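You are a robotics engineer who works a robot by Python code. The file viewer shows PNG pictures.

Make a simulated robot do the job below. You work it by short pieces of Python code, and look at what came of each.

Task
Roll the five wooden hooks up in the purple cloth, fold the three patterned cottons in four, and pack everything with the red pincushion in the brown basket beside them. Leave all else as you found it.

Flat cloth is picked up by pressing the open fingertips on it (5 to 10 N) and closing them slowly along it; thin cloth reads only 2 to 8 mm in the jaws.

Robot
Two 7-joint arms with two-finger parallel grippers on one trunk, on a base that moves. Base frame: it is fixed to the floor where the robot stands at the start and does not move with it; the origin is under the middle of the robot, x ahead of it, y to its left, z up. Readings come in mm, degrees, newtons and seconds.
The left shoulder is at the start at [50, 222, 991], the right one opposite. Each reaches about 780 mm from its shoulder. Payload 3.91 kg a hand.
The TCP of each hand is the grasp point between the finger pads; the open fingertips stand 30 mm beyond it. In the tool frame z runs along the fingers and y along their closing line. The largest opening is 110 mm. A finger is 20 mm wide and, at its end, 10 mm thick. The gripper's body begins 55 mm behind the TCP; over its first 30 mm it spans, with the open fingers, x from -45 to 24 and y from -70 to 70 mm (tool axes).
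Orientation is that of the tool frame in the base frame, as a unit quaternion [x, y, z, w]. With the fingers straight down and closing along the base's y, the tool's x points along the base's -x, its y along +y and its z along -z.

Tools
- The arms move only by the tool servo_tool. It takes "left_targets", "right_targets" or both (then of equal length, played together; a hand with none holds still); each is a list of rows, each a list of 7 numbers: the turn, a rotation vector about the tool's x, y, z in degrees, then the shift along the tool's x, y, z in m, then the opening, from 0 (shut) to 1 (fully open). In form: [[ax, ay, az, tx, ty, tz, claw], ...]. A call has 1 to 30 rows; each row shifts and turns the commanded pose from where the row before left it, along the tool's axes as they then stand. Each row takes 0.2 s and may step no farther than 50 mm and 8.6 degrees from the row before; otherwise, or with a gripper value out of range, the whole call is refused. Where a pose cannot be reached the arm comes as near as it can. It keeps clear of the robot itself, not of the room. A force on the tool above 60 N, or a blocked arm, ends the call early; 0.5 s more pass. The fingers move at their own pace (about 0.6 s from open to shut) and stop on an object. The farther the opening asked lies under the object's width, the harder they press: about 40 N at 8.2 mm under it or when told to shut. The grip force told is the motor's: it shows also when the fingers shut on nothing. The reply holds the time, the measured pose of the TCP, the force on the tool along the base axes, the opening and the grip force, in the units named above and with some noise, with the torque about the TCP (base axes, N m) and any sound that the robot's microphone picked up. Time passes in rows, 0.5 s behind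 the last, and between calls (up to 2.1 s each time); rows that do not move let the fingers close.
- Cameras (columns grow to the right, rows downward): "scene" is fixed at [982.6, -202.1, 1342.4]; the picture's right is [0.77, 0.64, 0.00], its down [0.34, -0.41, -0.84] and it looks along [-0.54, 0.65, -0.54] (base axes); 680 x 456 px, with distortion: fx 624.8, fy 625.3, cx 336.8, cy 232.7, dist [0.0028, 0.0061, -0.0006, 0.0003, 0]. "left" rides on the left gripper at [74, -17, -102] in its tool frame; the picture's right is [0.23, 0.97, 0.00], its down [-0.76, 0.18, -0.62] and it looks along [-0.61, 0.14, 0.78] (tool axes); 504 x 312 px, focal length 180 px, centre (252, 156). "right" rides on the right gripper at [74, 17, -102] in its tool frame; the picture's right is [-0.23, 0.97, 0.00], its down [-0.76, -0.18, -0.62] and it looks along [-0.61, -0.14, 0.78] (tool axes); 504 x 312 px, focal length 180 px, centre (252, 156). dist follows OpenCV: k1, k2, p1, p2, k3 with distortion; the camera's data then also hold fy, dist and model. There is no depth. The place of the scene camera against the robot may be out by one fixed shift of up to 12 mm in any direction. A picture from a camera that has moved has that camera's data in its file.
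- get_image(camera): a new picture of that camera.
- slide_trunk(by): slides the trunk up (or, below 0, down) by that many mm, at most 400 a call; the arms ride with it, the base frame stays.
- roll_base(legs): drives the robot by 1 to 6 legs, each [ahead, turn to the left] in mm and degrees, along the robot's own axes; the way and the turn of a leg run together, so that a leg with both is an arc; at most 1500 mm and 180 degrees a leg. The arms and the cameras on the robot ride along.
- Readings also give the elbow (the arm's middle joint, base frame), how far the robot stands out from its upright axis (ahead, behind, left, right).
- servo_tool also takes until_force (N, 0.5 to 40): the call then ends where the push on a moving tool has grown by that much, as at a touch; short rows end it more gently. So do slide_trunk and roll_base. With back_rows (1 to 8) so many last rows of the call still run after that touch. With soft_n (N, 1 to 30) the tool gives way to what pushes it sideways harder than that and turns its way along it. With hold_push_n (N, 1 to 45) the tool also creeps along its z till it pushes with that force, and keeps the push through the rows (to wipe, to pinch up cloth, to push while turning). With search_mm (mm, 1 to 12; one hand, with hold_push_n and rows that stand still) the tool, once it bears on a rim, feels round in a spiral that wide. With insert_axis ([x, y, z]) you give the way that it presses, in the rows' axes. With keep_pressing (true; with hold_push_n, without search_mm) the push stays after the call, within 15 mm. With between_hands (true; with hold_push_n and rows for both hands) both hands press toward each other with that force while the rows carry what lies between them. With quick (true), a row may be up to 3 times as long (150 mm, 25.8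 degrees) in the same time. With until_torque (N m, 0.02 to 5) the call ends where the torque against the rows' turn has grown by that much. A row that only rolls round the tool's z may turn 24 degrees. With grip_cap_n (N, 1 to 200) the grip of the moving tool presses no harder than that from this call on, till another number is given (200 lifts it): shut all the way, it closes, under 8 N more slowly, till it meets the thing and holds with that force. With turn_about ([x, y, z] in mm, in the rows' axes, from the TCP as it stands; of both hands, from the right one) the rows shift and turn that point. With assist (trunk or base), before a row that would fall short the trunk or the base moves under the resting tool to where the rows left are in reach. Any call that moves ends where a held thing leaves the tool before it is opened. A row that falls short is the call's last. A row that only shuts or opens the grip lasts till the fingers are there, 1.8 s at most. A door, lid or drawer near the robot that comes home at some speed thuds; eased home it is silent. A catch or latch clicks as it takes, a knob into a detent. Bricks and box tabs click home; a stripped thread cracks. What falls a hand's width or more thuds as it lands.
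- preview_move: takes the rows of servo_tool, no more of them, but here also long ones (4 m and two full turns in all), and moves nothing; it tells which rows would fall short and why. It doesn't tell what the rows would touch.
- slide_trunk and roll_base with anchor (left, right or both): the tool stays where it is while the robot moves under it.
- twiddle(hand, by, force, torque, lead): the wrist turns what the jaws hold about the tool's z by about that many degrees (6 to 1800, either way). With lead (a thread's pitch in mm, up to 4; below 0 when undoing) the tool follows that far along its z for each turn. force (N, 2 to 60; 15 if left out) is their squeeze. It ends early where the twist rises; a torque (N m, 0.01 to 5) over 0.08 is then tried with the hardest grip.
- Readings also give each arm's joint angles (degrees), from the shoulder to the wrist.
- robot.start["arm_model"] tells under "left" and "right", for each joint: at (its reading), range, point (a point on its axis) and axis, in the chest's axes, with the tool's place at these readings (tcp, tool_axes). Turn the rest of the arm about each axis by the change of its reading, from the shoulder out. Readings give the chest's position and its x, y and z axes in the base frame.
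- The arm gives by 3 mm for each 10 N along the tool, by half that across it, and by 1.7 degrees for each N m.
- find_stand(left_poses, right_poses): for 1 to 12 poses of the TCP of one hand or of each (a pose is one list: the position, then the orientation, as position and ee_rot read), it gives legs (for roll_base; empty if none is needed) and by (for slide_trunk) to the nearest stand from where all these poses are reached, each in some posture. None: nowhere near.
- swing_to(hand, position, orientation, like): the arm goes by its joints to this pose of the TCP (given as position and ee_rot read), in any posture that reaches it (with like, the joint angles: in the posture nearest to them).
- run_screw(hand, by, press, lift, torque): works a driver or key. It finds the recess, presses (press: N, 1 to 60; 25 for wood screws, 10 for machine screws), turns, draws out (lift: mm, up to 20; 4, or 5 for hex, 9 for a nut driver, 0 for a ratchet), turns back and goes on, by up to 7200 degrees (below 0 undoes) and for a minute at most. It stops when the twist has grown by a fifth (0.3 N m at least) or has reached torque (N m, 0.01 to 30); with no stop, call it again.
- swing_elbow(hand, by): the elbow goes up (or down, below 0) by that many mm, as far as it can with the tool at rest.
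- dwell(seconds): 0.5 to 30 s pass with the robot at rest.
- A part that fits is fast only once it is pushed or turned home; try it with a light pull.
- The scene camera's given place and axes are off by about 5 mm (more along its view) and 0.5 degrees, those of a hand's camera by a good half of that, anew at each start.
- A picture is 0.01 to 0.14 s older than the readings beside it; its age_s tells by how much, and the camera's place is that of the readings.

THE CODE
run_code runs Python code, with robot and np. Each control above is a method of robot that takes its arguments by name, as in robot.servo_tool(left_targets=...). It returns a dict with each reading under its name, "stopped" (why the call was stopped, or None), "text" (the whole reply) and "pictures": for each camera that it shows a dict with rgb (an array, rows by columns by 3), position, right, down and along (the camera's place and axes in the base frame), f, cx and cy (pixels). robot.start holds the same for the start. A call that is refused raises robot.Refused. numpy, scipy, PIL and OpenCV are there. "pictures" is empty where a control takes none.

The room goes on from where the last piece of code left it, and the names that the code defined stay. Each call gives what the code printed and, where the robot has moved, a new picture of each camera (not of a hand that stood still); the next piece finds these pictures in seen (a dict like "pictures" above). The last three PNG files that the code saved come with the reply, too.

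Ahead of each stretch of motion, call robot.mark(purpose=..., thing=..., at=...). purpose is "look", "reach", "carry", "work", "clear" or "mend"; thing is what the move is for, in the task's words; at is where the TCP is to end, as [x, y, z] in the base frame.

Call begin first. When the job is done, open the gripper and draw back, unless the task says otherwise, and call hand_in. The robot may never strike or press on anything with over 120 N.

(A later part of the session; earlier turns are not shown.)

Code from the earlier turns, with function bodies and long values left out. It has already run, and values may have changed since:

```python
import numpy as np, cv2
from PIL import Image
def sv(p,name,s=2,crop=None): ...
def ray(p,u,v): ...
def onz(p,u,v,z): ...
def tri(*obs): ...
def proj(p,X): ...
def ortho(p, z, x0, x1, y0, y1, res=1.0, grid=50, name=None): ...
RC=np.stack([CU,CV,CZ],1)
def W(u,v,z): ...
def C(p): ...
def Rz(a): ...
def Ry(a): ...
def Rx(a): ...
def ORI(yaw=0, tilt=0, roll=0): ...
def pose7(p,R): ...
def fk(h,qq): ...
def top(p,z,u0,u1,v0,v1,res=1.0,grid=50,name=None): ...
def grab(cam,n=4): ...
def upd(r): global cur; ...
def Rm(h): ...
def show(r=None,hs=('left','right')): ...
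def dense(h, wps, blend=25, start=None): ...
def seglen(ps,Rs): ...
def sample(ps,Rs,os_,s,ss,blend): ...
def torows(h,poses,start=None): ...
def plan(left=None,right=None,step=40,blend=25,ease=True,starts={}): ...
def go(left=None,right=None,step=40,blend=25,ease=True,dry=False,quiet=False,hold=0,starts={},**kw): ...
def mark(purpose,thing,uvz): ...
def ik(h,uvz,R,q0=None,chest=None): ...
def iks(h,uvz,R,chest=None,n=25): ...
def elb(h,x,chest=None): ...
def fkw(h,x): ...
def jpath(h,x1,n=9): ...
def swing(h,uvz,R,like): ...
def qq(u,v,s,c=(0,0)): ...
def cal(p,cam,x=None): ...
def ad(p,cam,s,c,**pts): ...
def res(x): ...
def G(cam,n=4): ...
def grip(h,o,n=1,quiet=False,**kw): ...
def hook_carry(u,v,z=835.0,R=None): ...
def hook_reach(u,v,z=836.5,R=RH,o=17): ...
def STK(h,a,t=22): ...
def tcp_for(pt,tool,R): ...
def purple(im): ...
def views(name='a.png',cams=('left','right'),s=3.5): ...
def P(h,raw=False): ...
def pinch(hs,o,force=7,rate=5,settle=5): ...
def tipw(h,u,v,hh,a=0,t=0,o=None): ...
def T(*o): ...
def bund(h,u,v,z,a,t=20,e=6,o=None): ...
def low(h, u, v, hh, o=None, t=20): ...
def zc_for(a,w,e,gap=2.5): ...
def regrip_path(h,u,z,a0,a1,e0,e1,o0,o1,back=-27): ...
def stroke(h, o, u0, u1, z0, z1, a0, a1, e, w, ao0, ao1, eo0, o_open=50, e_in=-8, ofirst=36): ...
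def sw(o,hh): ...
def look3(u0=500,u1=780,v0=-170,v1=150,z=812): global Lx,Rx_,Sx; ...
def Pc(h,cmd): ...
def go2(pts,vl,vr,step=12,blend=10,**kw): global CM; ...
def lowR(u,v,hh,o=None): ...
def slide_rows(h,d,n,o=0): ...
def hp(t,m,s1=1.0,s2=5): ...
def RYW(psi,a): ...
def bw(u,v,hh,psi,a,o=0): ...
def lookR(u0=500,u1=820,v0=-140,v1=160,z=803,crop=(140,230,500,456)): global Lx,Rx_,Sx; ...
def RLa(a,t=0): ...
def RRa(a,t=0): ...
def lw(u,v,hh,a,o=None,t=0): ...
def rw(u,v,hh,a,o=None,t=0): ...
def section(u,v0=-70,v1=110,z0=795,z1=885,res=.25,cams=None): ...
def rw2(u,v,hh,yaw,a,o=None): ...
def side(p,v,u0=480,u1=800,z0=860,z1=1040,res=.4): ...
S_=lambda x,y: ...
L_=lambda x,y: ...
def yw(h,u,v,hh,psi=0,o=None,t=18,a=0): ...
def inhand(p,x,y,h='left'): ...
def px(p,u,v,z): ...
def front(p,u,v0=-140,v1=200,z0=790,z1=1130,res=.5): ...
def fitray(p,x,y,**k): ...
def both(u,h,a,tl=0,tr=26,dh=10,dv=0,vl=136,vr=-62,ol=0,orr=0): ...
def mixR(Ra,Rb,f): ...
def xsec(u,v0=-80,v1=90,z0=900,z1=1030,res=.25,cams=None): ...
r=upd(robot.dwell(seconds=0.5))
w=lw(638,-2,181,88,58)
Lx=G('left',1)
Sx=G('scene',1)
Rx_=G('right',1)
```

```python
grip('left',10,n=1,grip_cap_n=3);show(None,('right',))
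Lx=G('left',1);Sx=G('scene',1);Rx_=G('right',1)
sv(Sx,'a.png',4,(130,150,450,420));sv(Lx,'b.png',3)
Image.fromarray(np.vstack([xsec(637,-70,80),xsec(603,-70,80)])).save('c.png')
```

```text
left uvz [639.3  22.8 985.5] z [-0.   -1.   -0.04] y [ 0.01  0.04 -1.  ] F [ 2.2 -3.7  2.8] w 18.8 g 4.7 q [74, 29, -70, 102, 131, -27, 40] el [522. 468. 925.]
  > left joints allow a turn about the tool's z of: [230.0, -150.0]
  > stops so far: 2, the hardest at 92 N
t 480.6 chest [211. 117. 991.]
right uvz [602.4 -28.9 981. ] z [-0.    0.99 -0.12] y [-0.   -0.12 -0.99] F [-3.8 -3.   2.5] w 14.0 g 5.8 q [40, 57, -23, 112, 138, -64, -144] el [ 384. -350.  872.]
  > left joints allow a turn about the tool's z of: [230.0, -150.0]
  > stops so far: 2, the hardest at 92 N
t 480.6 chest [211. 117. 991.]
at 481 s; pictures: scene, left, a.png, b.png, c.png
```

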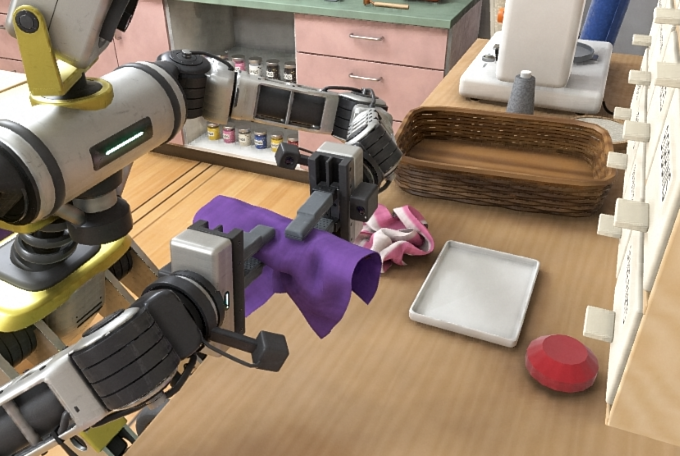

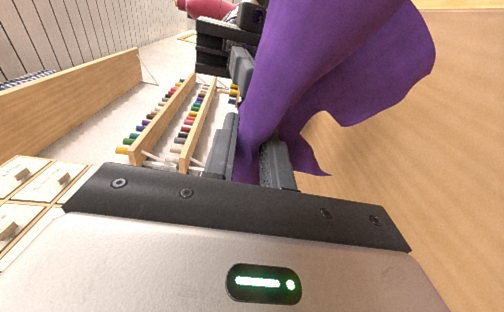

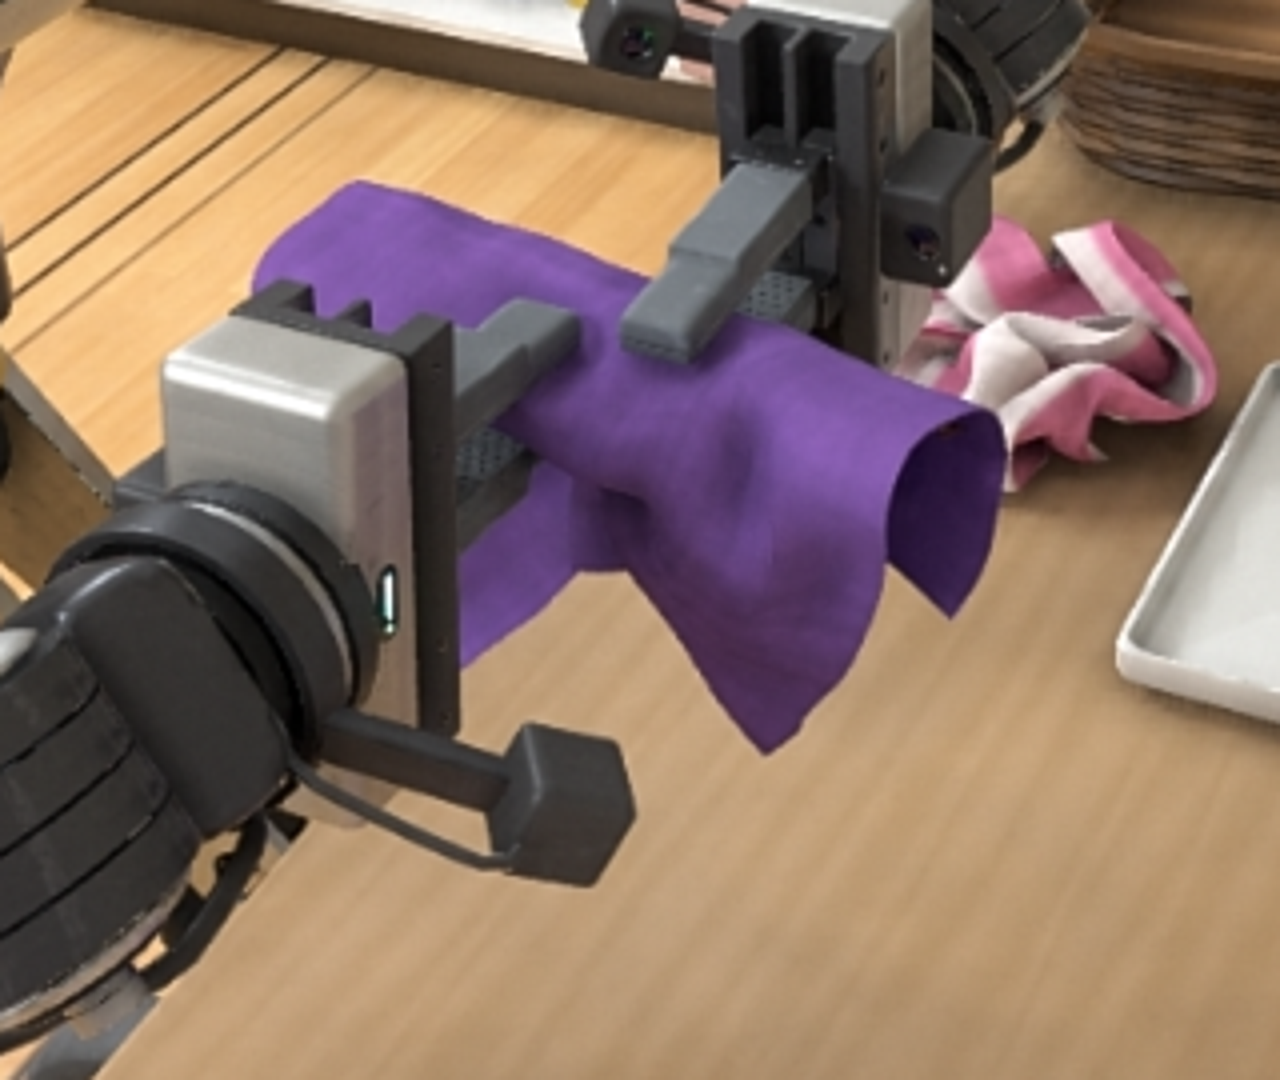

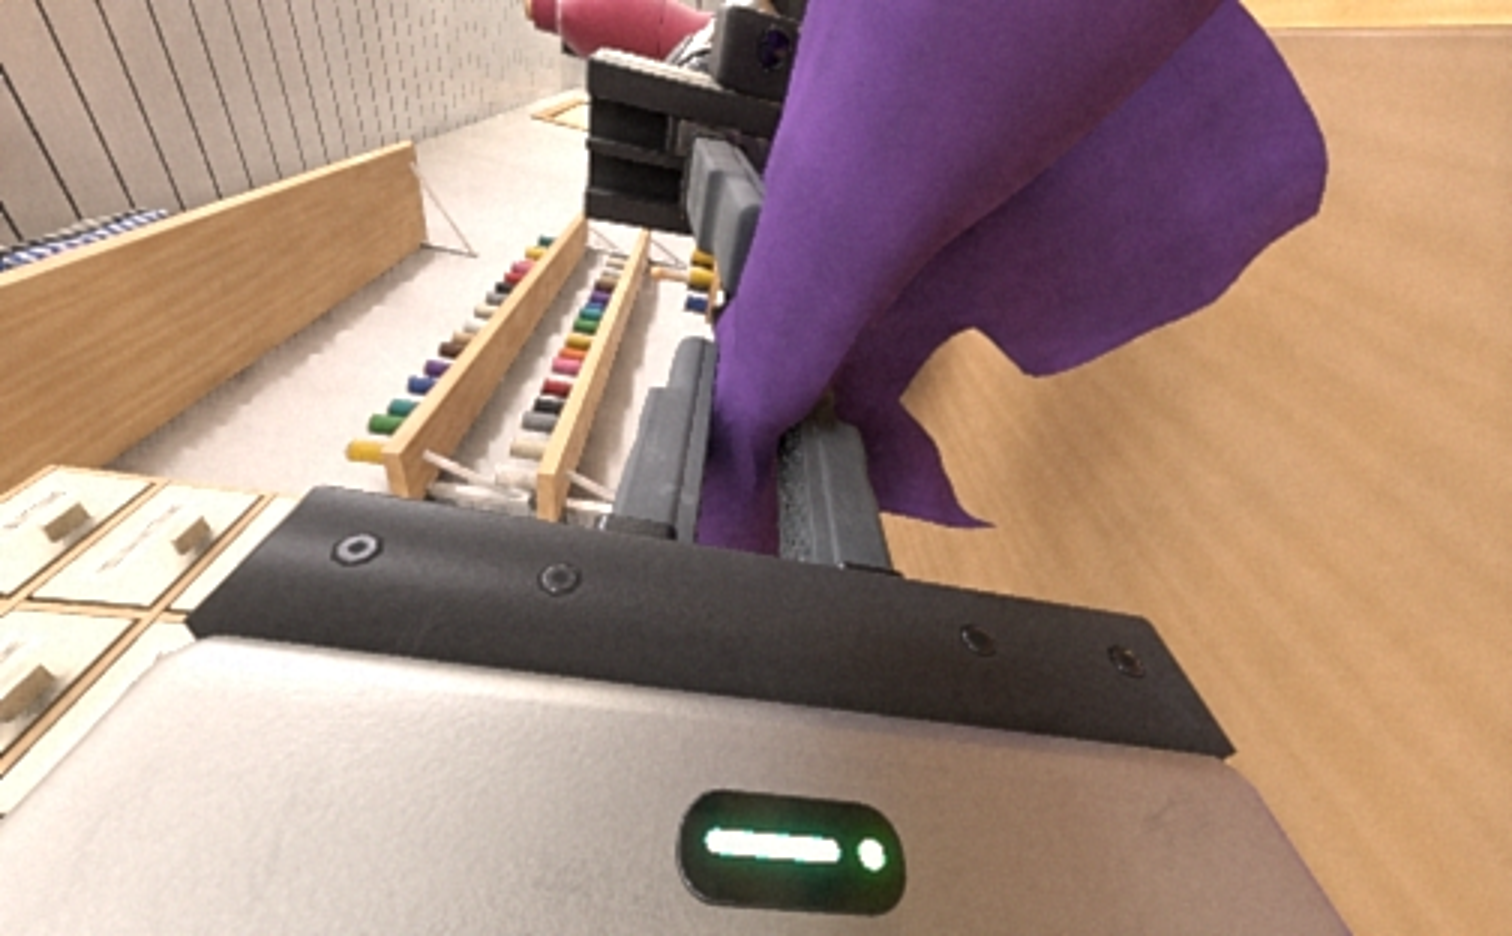

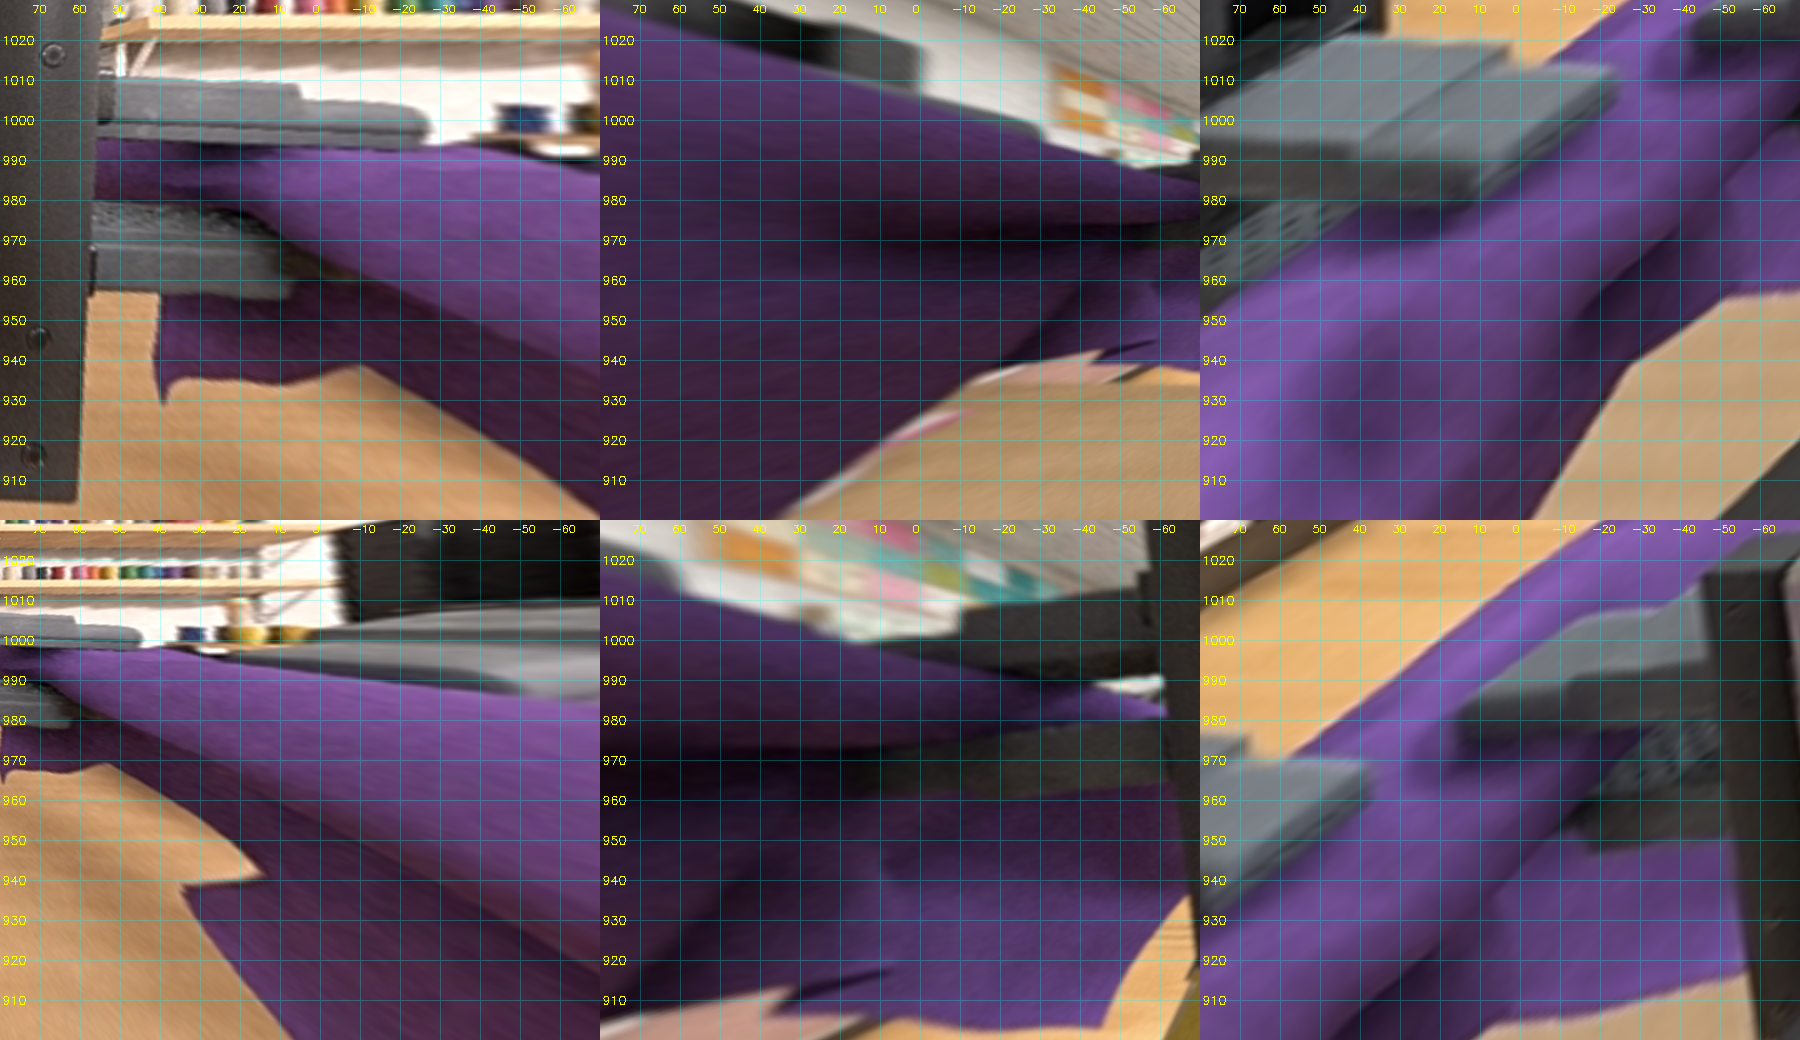

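```python
w=rw(603,38,181.5,-87,38)
mark('mend','wooden hooks in the purple cloth',w[0])
print(ik('right',*w[:2]))
go(right=[rw(603,1,182,-87,38)],step=4,hold=2,quiet=True,grip_cap_n=200)
r=go(right=[w],step=8,until_force=6,hold=1)
Lx=G('left',1);Sx=G('scene',1);Rx_=G('right',1)
sv(Sx,'a.png',4,(130,150,450,420));sv(Lx,'b.png',3);sv(Rx_,'c.png',3)
```

```text
(array([  41.,   52.,  -26.,  114.,  135.,  -57., -142.]), 0.0)
right uvz [603.    7.9 983.7] z [ 0.    1.   -0.05] y [-0.   -0.05 -1.  ] F [-1.3 -3.   0.6] w 38.9 g 0.1 q [40, 50, -24, 114, 133, -58, -140] el [ 399. -329.  851.]
  > right joints allow a turn about the tool's z of: [330.0, -40.0]
  > stops so far: 2, the hardest at 92 N
t 485.9 chest [211. 117. 992.]
at 486 s; pictures: scene, right, left, a.png, b.png, c.png
```

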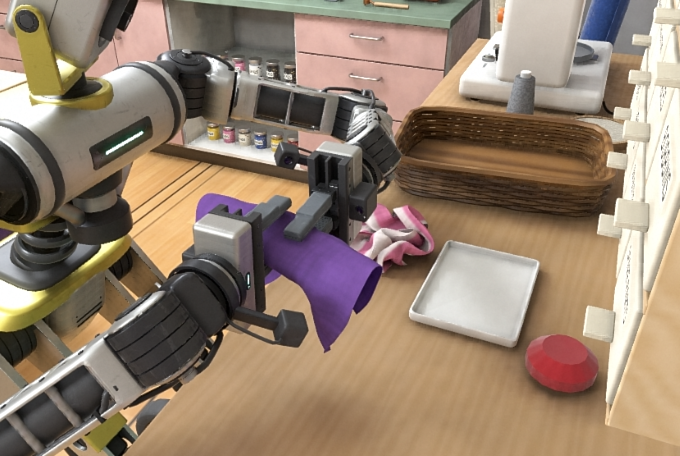

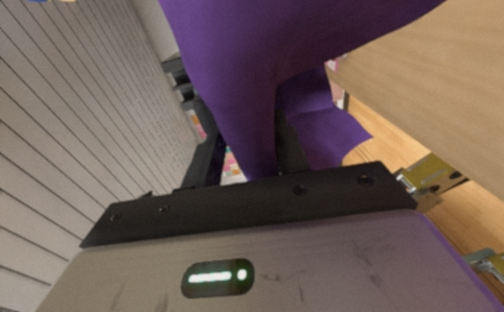

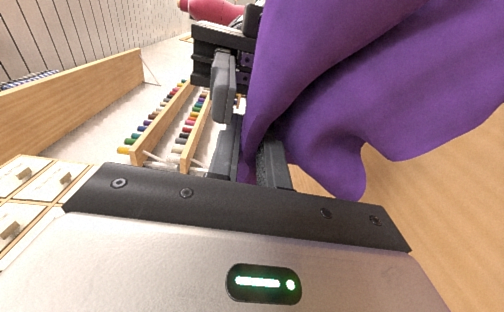

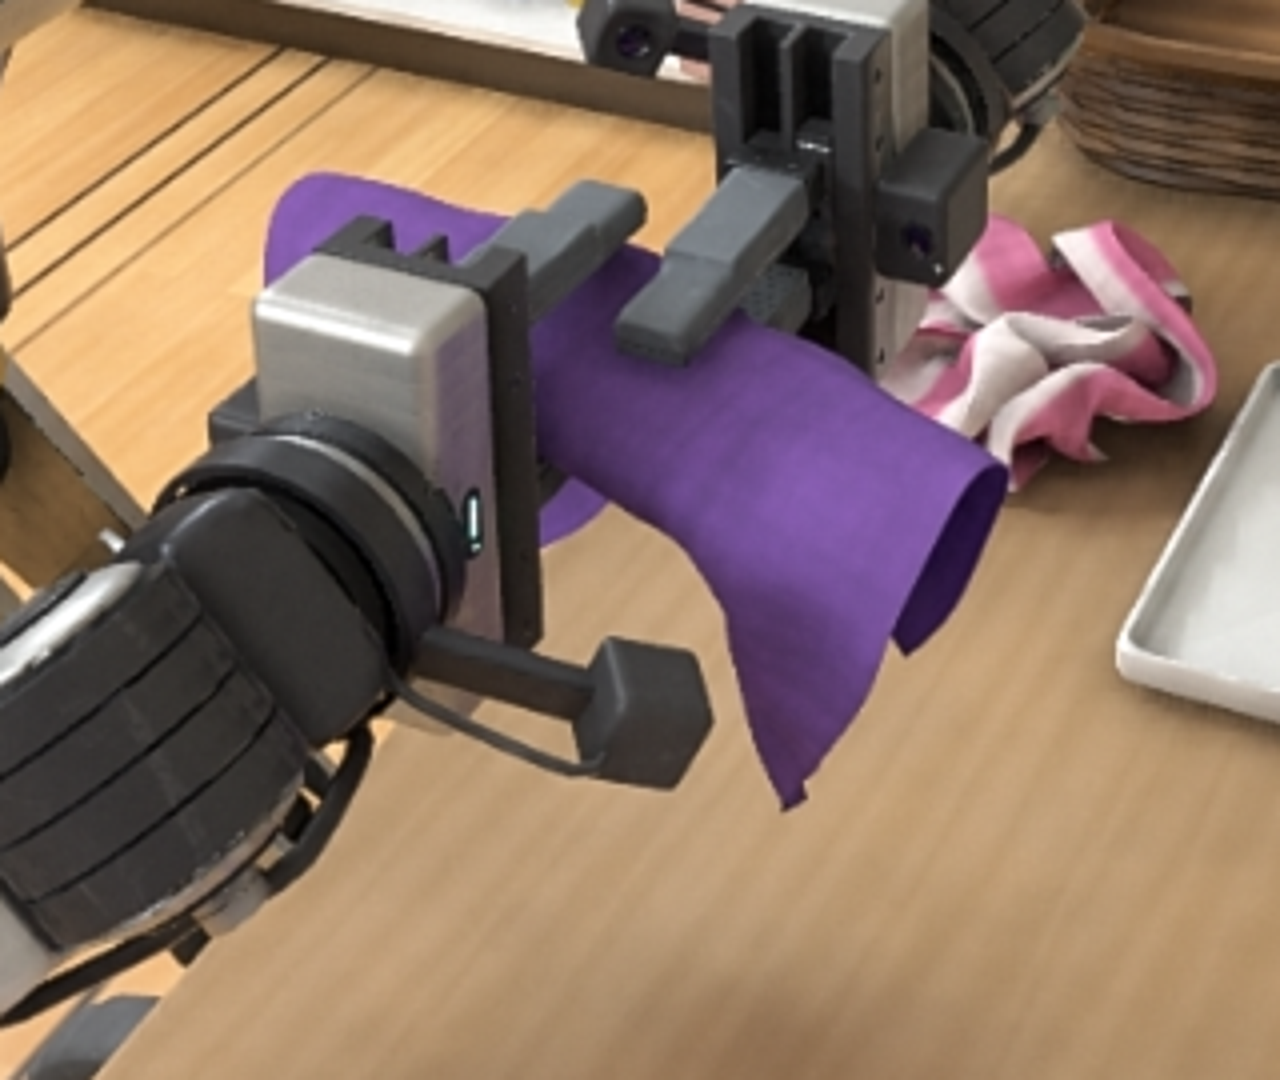

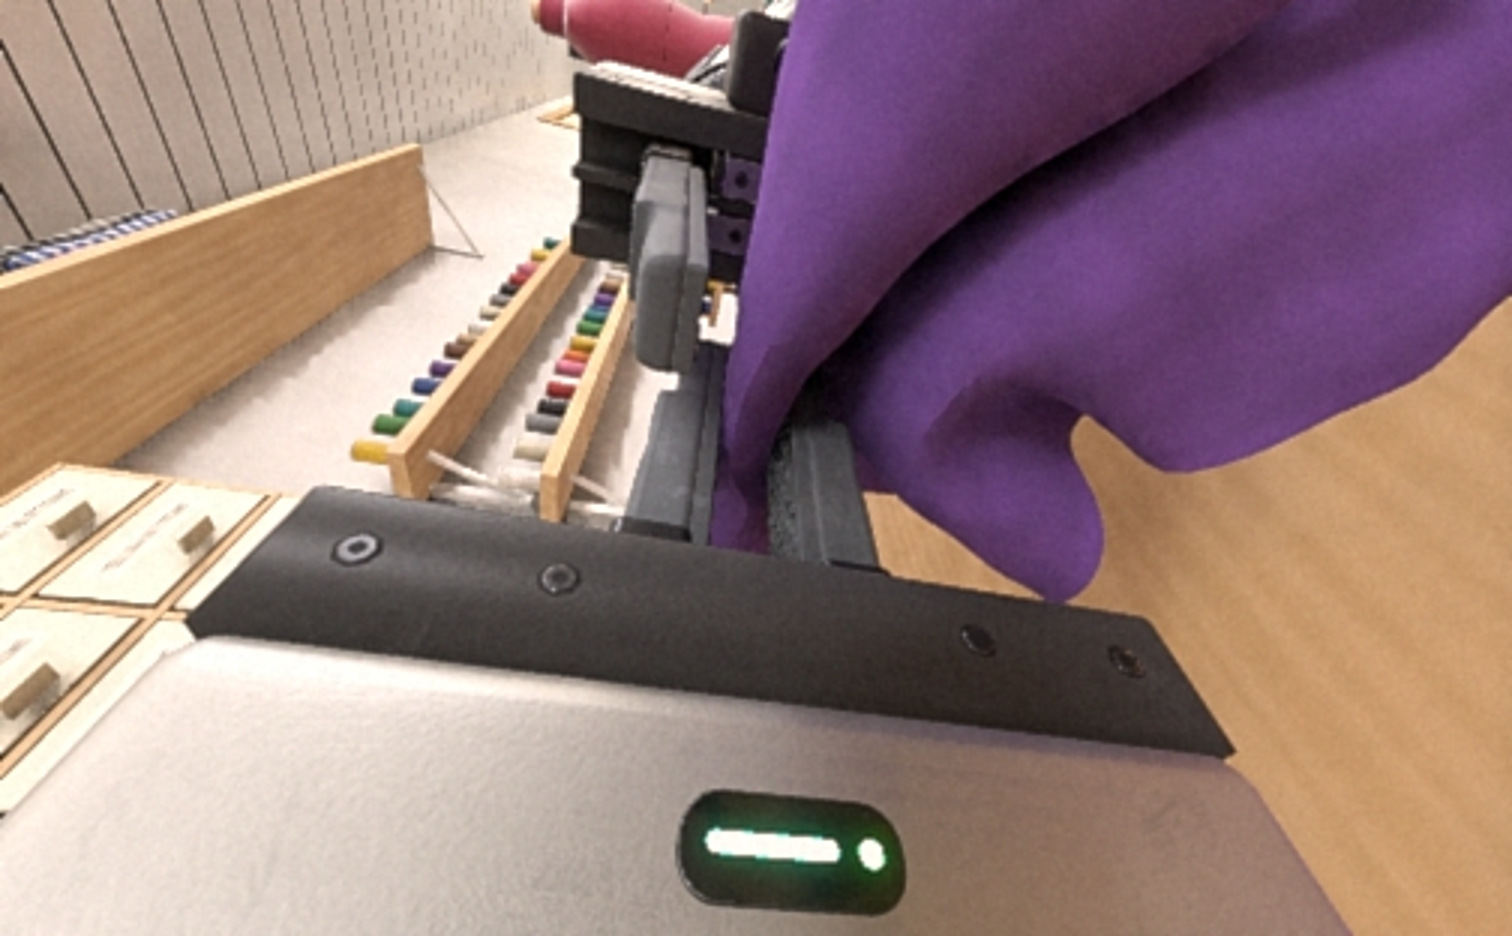

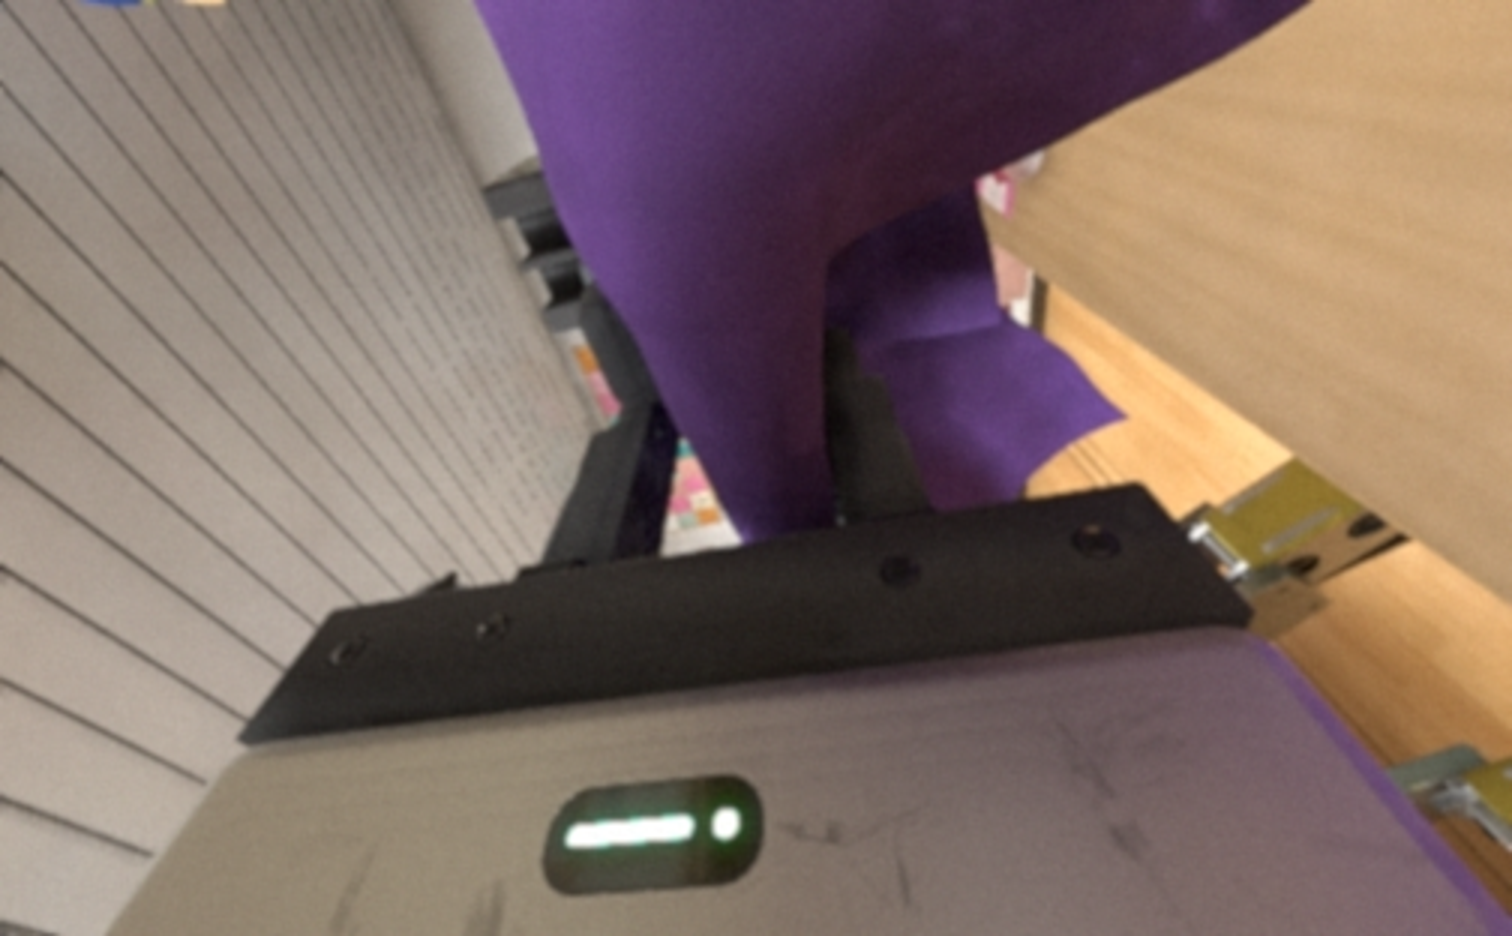

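```python
go(right=[rw(603,41,183,-87,26)],step=4,hold=1,quiet=True)
grip('right',0,n=1,grip_cap_n=5);show(None,('left',))
r=grip('left',34,n=3,quiet=True);show(r)
Lx=G('left',1);Sx=G('scene',1);Rx_=G('right',1)
sv(Sx,'a.png',4,(130,150,450,420));sv(Lx,'b.png',3)
```

```text
right uvz [603.1  11.5 985.3] z [ 0.    1.   -0.05] y [-0.   -0.05 -1.  ] F [-0.6 -3.7  0.7] w 26.6 g 3.8 q [40, 50, -25, 114, 132, -58, -140] el [ 402. -327.  852.]
  > right joints allow a turn about the tool's z of: [330.0, -40.0]
  > stops so far: 2, the hardest at 92 N
t 489.1 chest [211. 117. 992.]
left uvz [638.8  21.8 987.1] z [-0.   -1.   -0.03] y [ 0.    0.03 -1.  ] F [ 0.2 -3.9  4.3] w 15.4 g 3.3 q [74, 29, -69, 102, 131, -27, 40] el [522. 466. 922.]
  > right joints allow a turn about the tool's z of: [330.0, -40.0]
  > stops so far: 2, the hardest at 92 N
t 489.1 chest [211. 117. 992.]
left uvz [638.6  21.7 986.7] z [-0.01 -1.   -0.04] y [-0.    0.04 -1.  ] F [ 0.6 -5.9  2.3] w 34.2 g 0.0 q [74, 29, -70, 102, 131, -27, 40] el [523. 466. 925.]
right uvz [603.   11.7 986. ] z [-0.    1.   -0.05] y [-0.   -0.05 -1.  ] F [-1.7 -1.8  0.6] w 16.0 g 10.0 q [40, 50, -24, 115, 132, -58, -140] el [ 402. -327.  851.]
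  > left joints allow a turn about the tool's z of: [230.0, -150.0]
  > stops so far: 2, the hardest at 92 N
t 490.3 chest [211. 117. 992.]
at 491 s; pictures: scene, right, left, a.png, b.png
```

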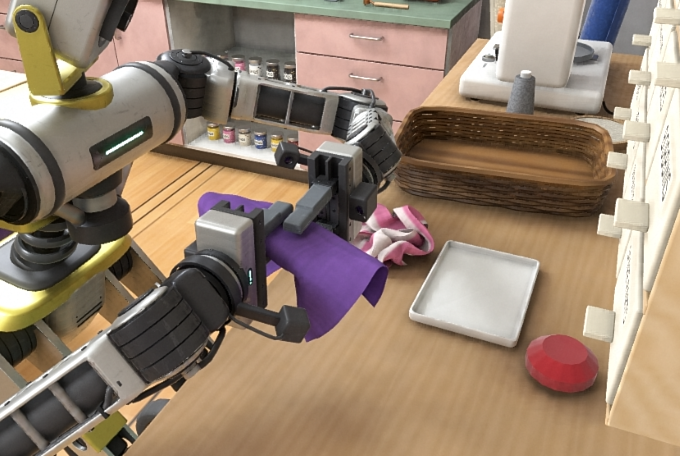

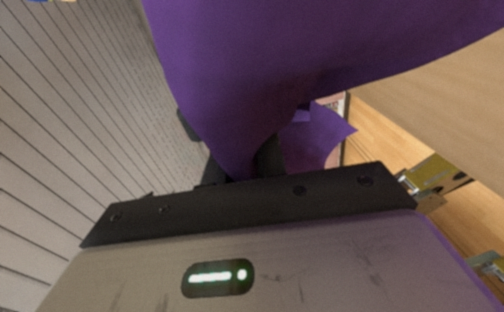

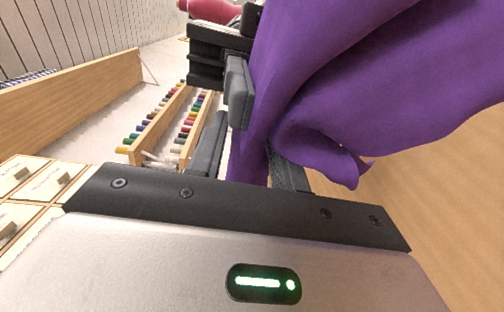

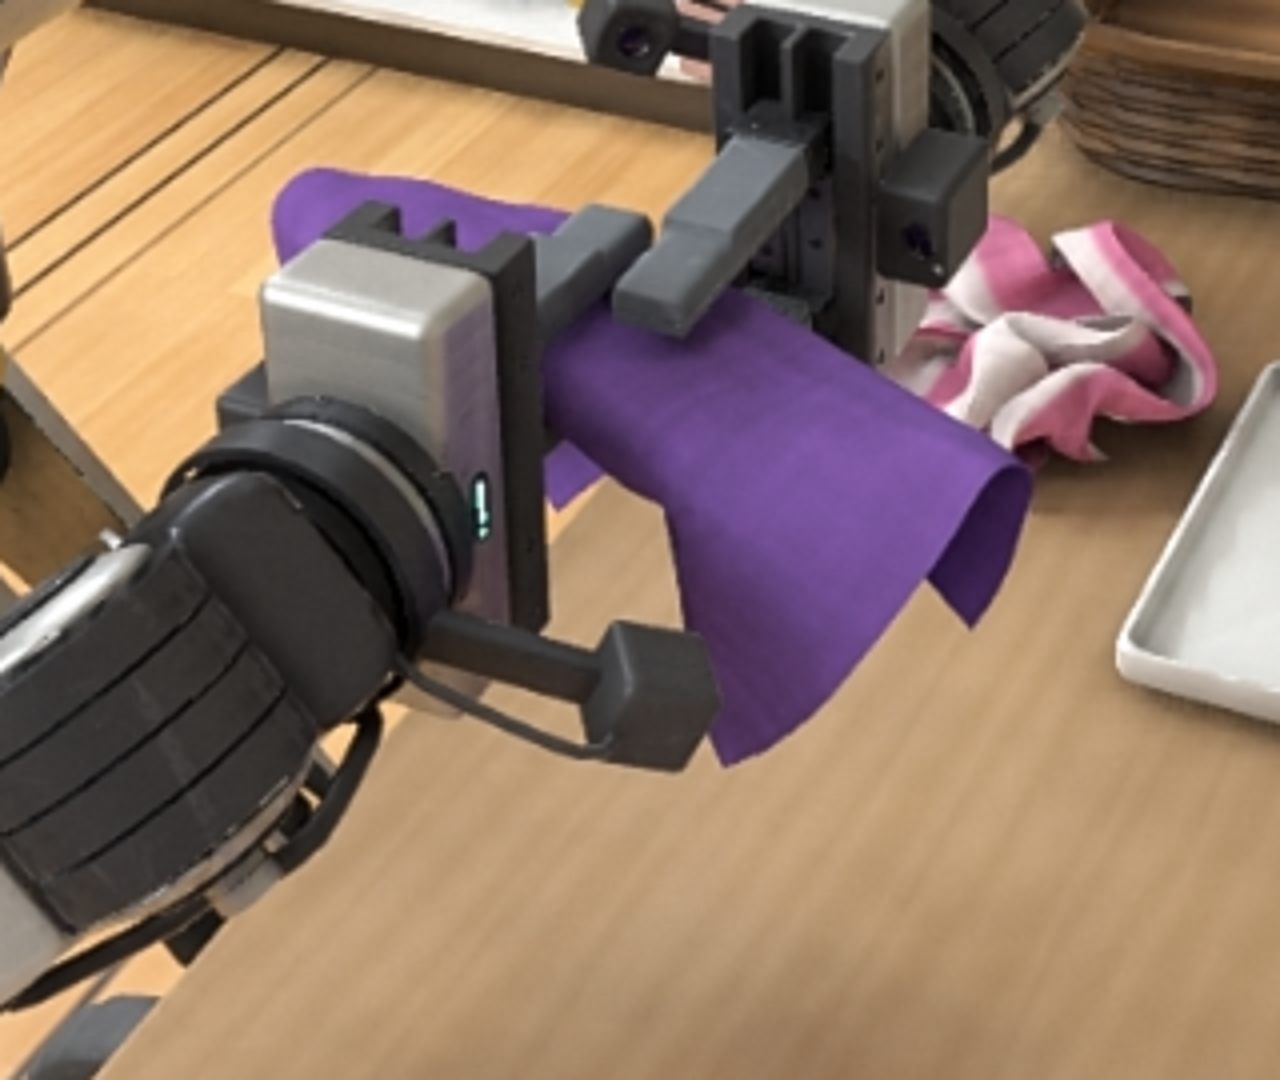

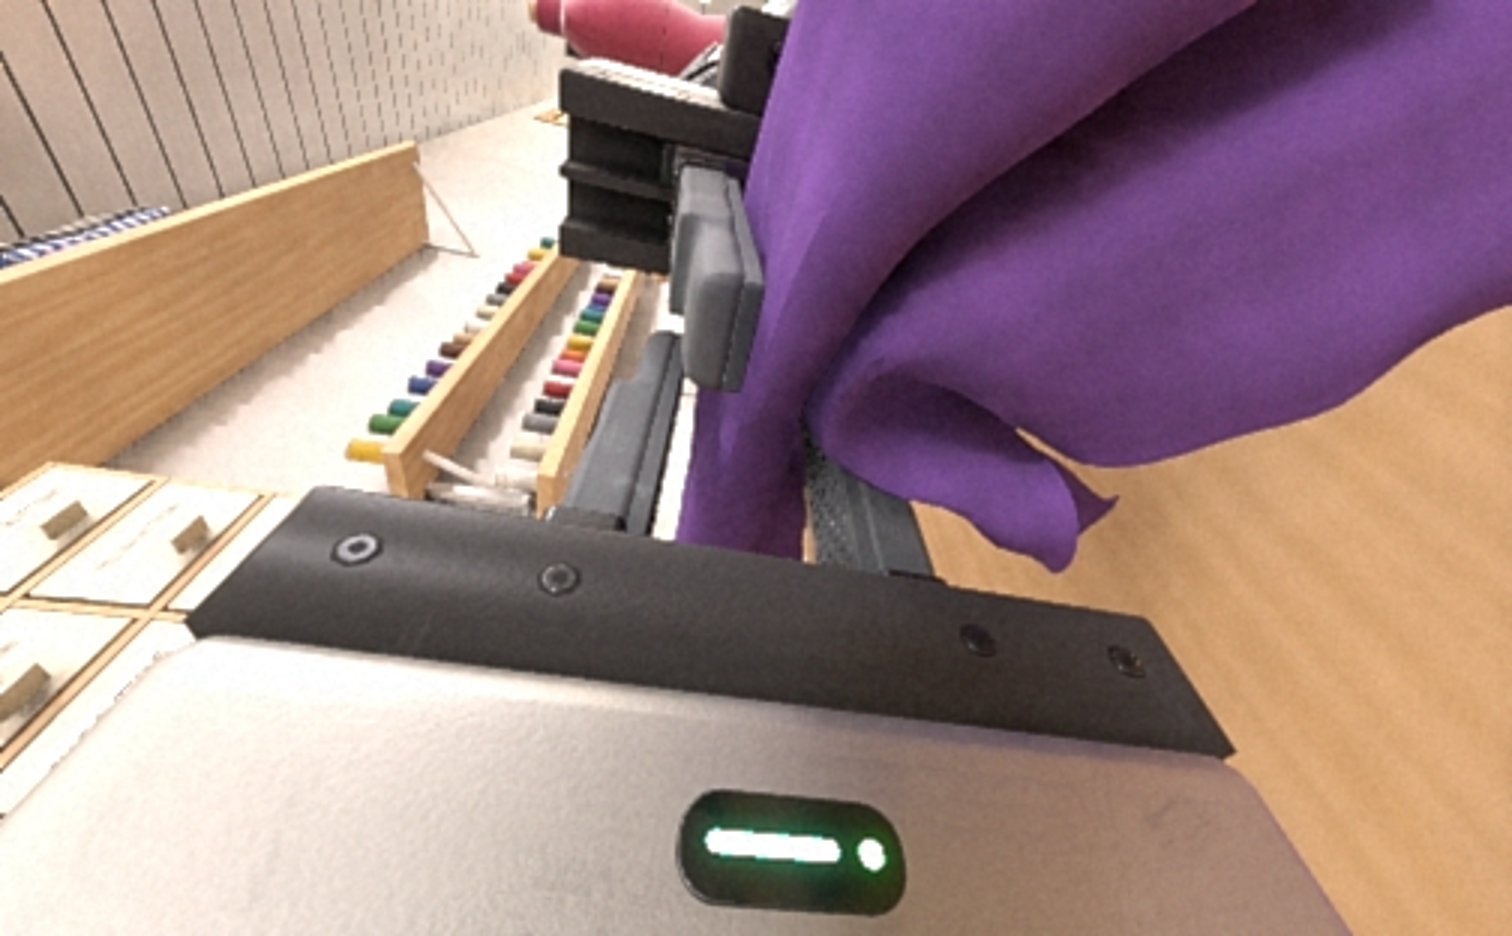

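```python
WL=lw(640,215,215,60,40)
mark('clear','wooden hooks in the purple cloth',WL[0])
go(left=[lw(638,30,185,88,36),lw(638,85,187,88,40)],step=16,quiet=True);show()
Lx=G('left',1);Sx=G('scene',1);Rx_=G('right',1)
sv(Sx,'a.png',4,(130,150,450,420));sv(Lx,'b.png',3)
RW=[rw(610,35,180,-70,0),rw(630,25,165,-45,0),rw(660,30,140,-20,0),rw(690,50,110,5,0),rw(712,95,80,28,0),rw(712,100,45,32,0),rw(712,70,12,30,0)]
q=None
for w in RW: q,e=ik('right',w[0],w[1],q);print(q,e,np.round(np.array(fkw('right',q)[2])[[3,5]]).tolist())
go(right=RW,step=24,dry=True);
```

```text
left uvz [637.7 115.  988.6] z [ 0.   -1.   -0.04] y [ 0.    0.04 -1.  ] F [ 0.1 -4.8  2.6] w 40.3 g 0.0 q [66, 43, -59, 108, 137, -37, 35] el [476. 529. 908.]
right uvz [603.   11.8 985.7] z [ 0.    1.   -0.05] y [-0.   -0.05 -1.  ] F [-1.4 -1.8  0.5] w 16.2 g 4.3 q [40, 50, -24, 114, 132, -58, -140] el [ 402. -327.  851.]
  > left joints allow a turn about the tool's z of: [220.0, -150.0]
  > stops so far: 2, the hardest at 92 N
t 492.5 chest [211. 117. 992.]
[  56.   51.  -32.  112.  123.  -69. -128.] 0.0 [[431.0, -331.0, 896.0], [609.0, -170.0, 1058.0]]
[  75.   44.  -44.  104.  112.  -88. -118.] 0.0 [[479.0, -303.0, 948.0], [630.0, -127.0, 1119.0]]
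[  89.   32.  -58.   93.  100. -104. -116.] 0.0 [[521.0, -250.0, 998.0], [658.0, -45.0, 1148.0]]
[  96.   15.  -72.   77.   89. -115. -118.] 0.0 [[550.0, -165.0, 1028.0], [690.0, 66.0, 1129.0]]
[ 104.  -10.  -98.   48.   91. -115. -126.] 0.0 [[542.0, -36.0, 1059.0], [714.0, 196.0, 1073.0]]
[ 100.  -14. -101.   45.   89. -114. -126.] 0.0 [[541.0, -16.0, 1037.0], [712.0, 217.0, 1030.0]]
[  98.   -5. -102.   57.   88. -110. -122.] 0.0 [[553.0, -61.0, 1029.0], [712.0, 178.0, 1002.0]]
31 rows: right hand would fall short: row 28, 29, 30 (row 28: the arm would meet the other arm; short by 15.0 mm and 2.0 degrees; the last pose is in reach with the trunk moved by -50.0 mm; with assist the robot looks for a place from which the rows are in reach)
at 493 s; pictures: scene, left, a.png, b.png
```

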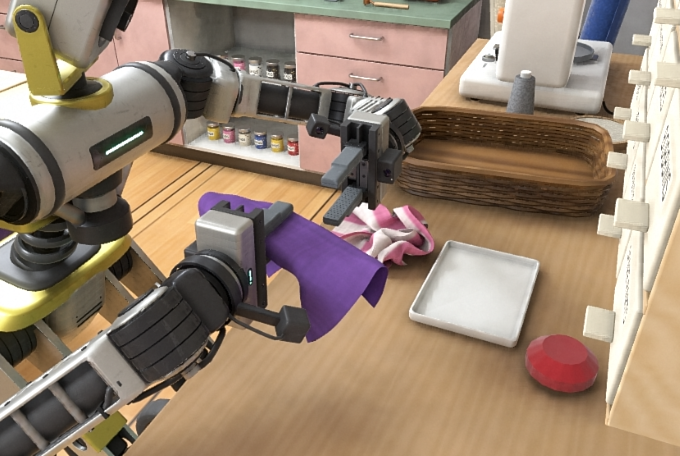

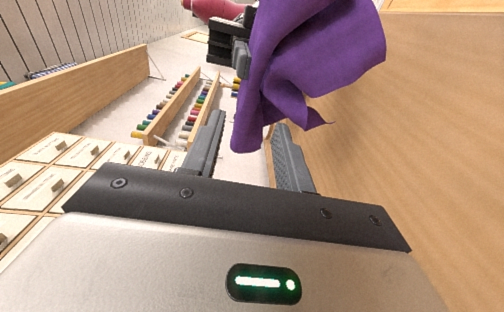

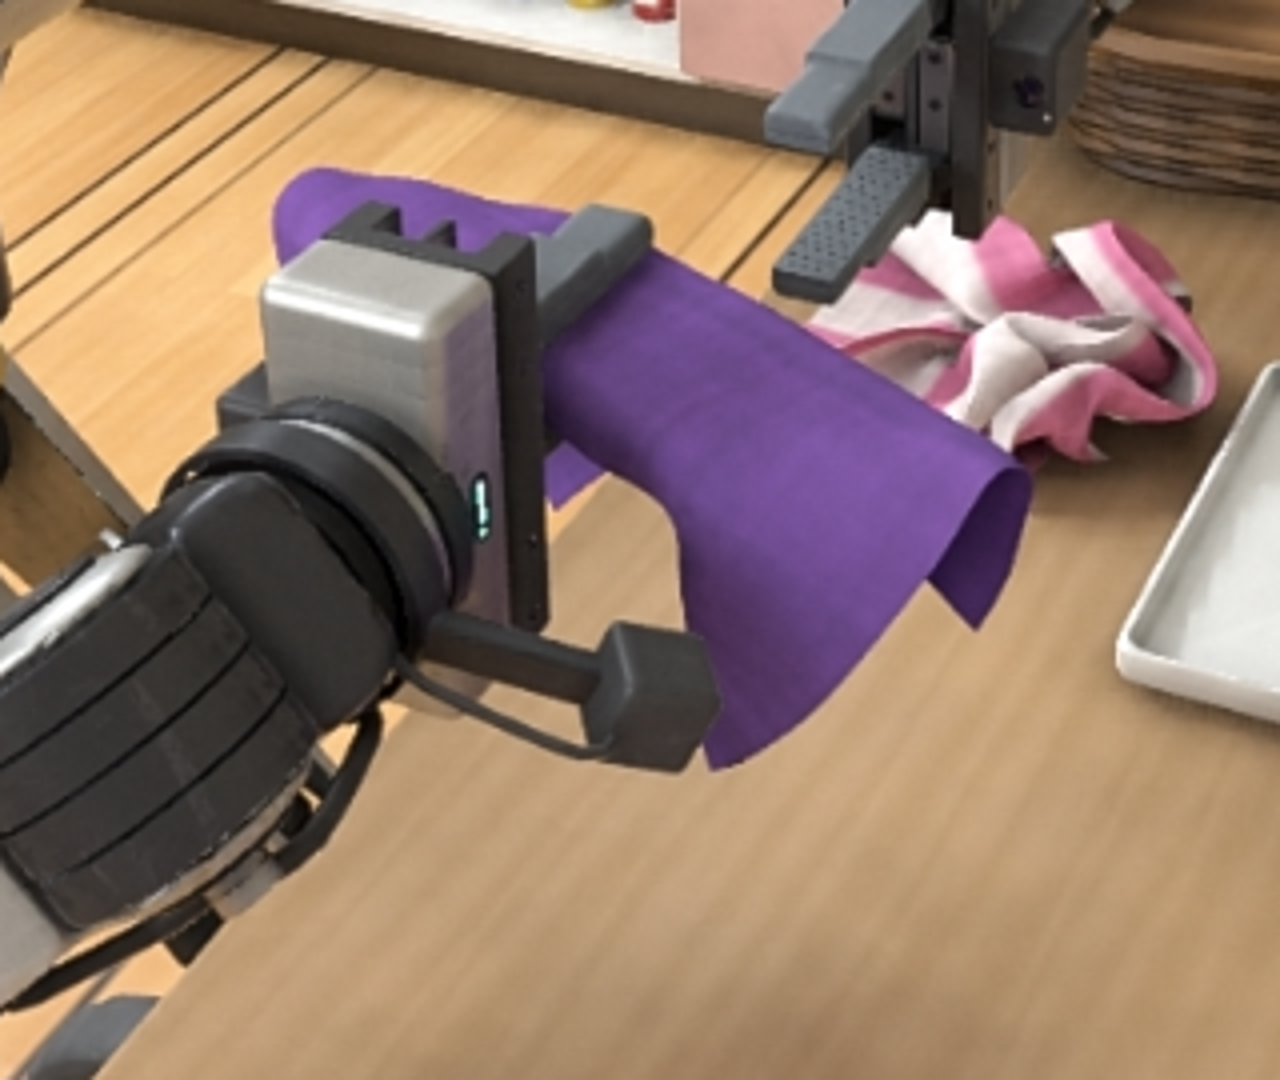

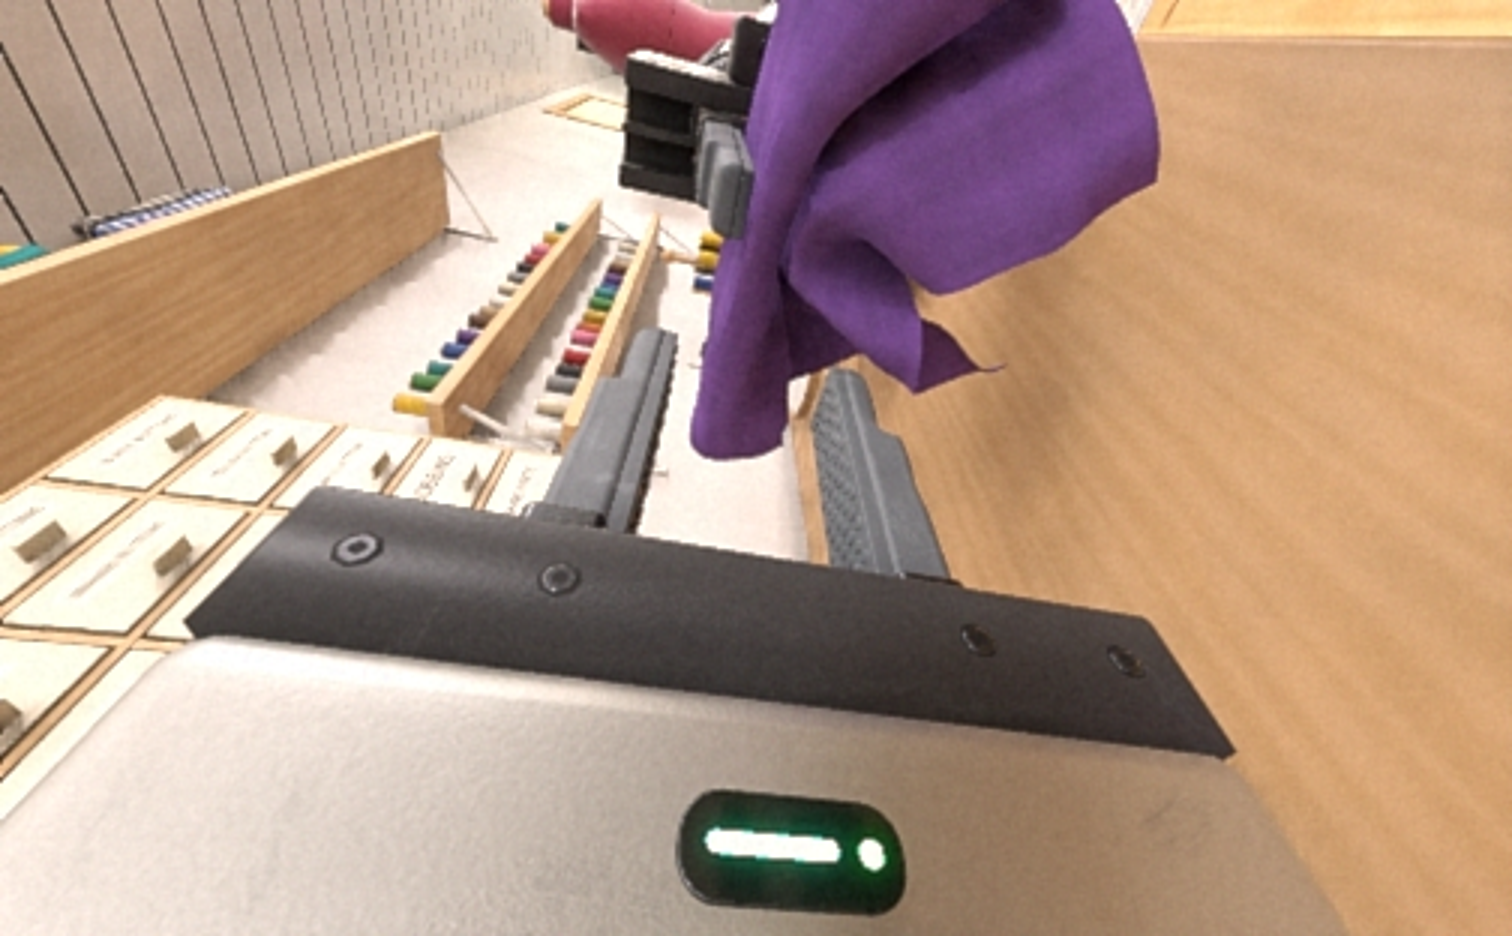

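```python
LW=[lw(630,170,205,70,40),lw(625,270,215,40,40,t=8),lw(620,360,210,12,40,t=18),lw(615,400,190,0,40,t=22)]
RW=[rw(606,25,183,-80,0),rw(615,5,172,-58,0),rw(640,10,140,-30,0),rw(680,50,95,0,0)]
RW2=[rw(705,95,72,22,0),rw(712,112,62,30,0)]
q=None
for w in LW: q,e=ik('left',w[0],w[1],q);print(q,e,np.round(np.array(fkw('left',q)[2])[[3,5]]).tolist())
q=None
for w in RW+RW2: q,e=ik('right',w[0],w[1],q);print(q,e,np.round(np.array(fkw('right',q)[2])[[3,5]]).tolist())
go(left=LW+[LW[-1]]*2,right=RW+RW2,step=28,dry=True);
```

```text
[ 80.  55. -59. 107. 135. -57.  47.] 0.0 [[446.0, 572.0, 970.0], [628.0, 380.0, 1085.0]]
[ 98.  59. -62. 104. 122. -85.  58.] 0.0 [[428.0, 584.0, 1025.0], [596.0, 411.0, 1183.0]]
[ 108.   62.  -66.  109.  106. -104.   55.] 0.0 [[408.0, 592.0, 1048.0], [553.0, 406.0, 1214.0]]
[ 108.   66.  -68.  116.   97. -107.   51.] 0.0 [[391.0, 603.0, 1042.0], [533.0, 402.0, 1193.0]]
[  46.   53.  -26.  113.  131.  -63. -136.] 0.0 [[406.0, -339.0, 875.0], [604.0, -192.0, 1025.0]]
[  64.   52.  -35.  108.  120.  -80. -125.] 0.0 [[439.0, -334.0, 922.0], [615.0, -180.0, 1092.0]]
[  81.   41.  -50.  101.  105.  -99. -117.] 0.0 [[493.0, -290.0, 968.0], [639.0, -102.0, 1131.0]]
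[  92.   19.  -69.   83.   89. -112. -115.] 0.0 [[547.0, -186.0, 1009.0], [682.0, 46.0, 1115.0]]
[ 100.   -4.  -89.   57.   87. -115. -122.] 0.0 [[551.0, -66.0, 1043.0], [706.0, 176.0, 1074.0]]
[ 102.  -16.  -99.   42.   89. -115. -128.] 0.0 [[536.0, -6.0, 1047.0], [709.0, 225.0, 1055.0]]
29 rows: every row is in reach
at 493 s; pictures: scene
```

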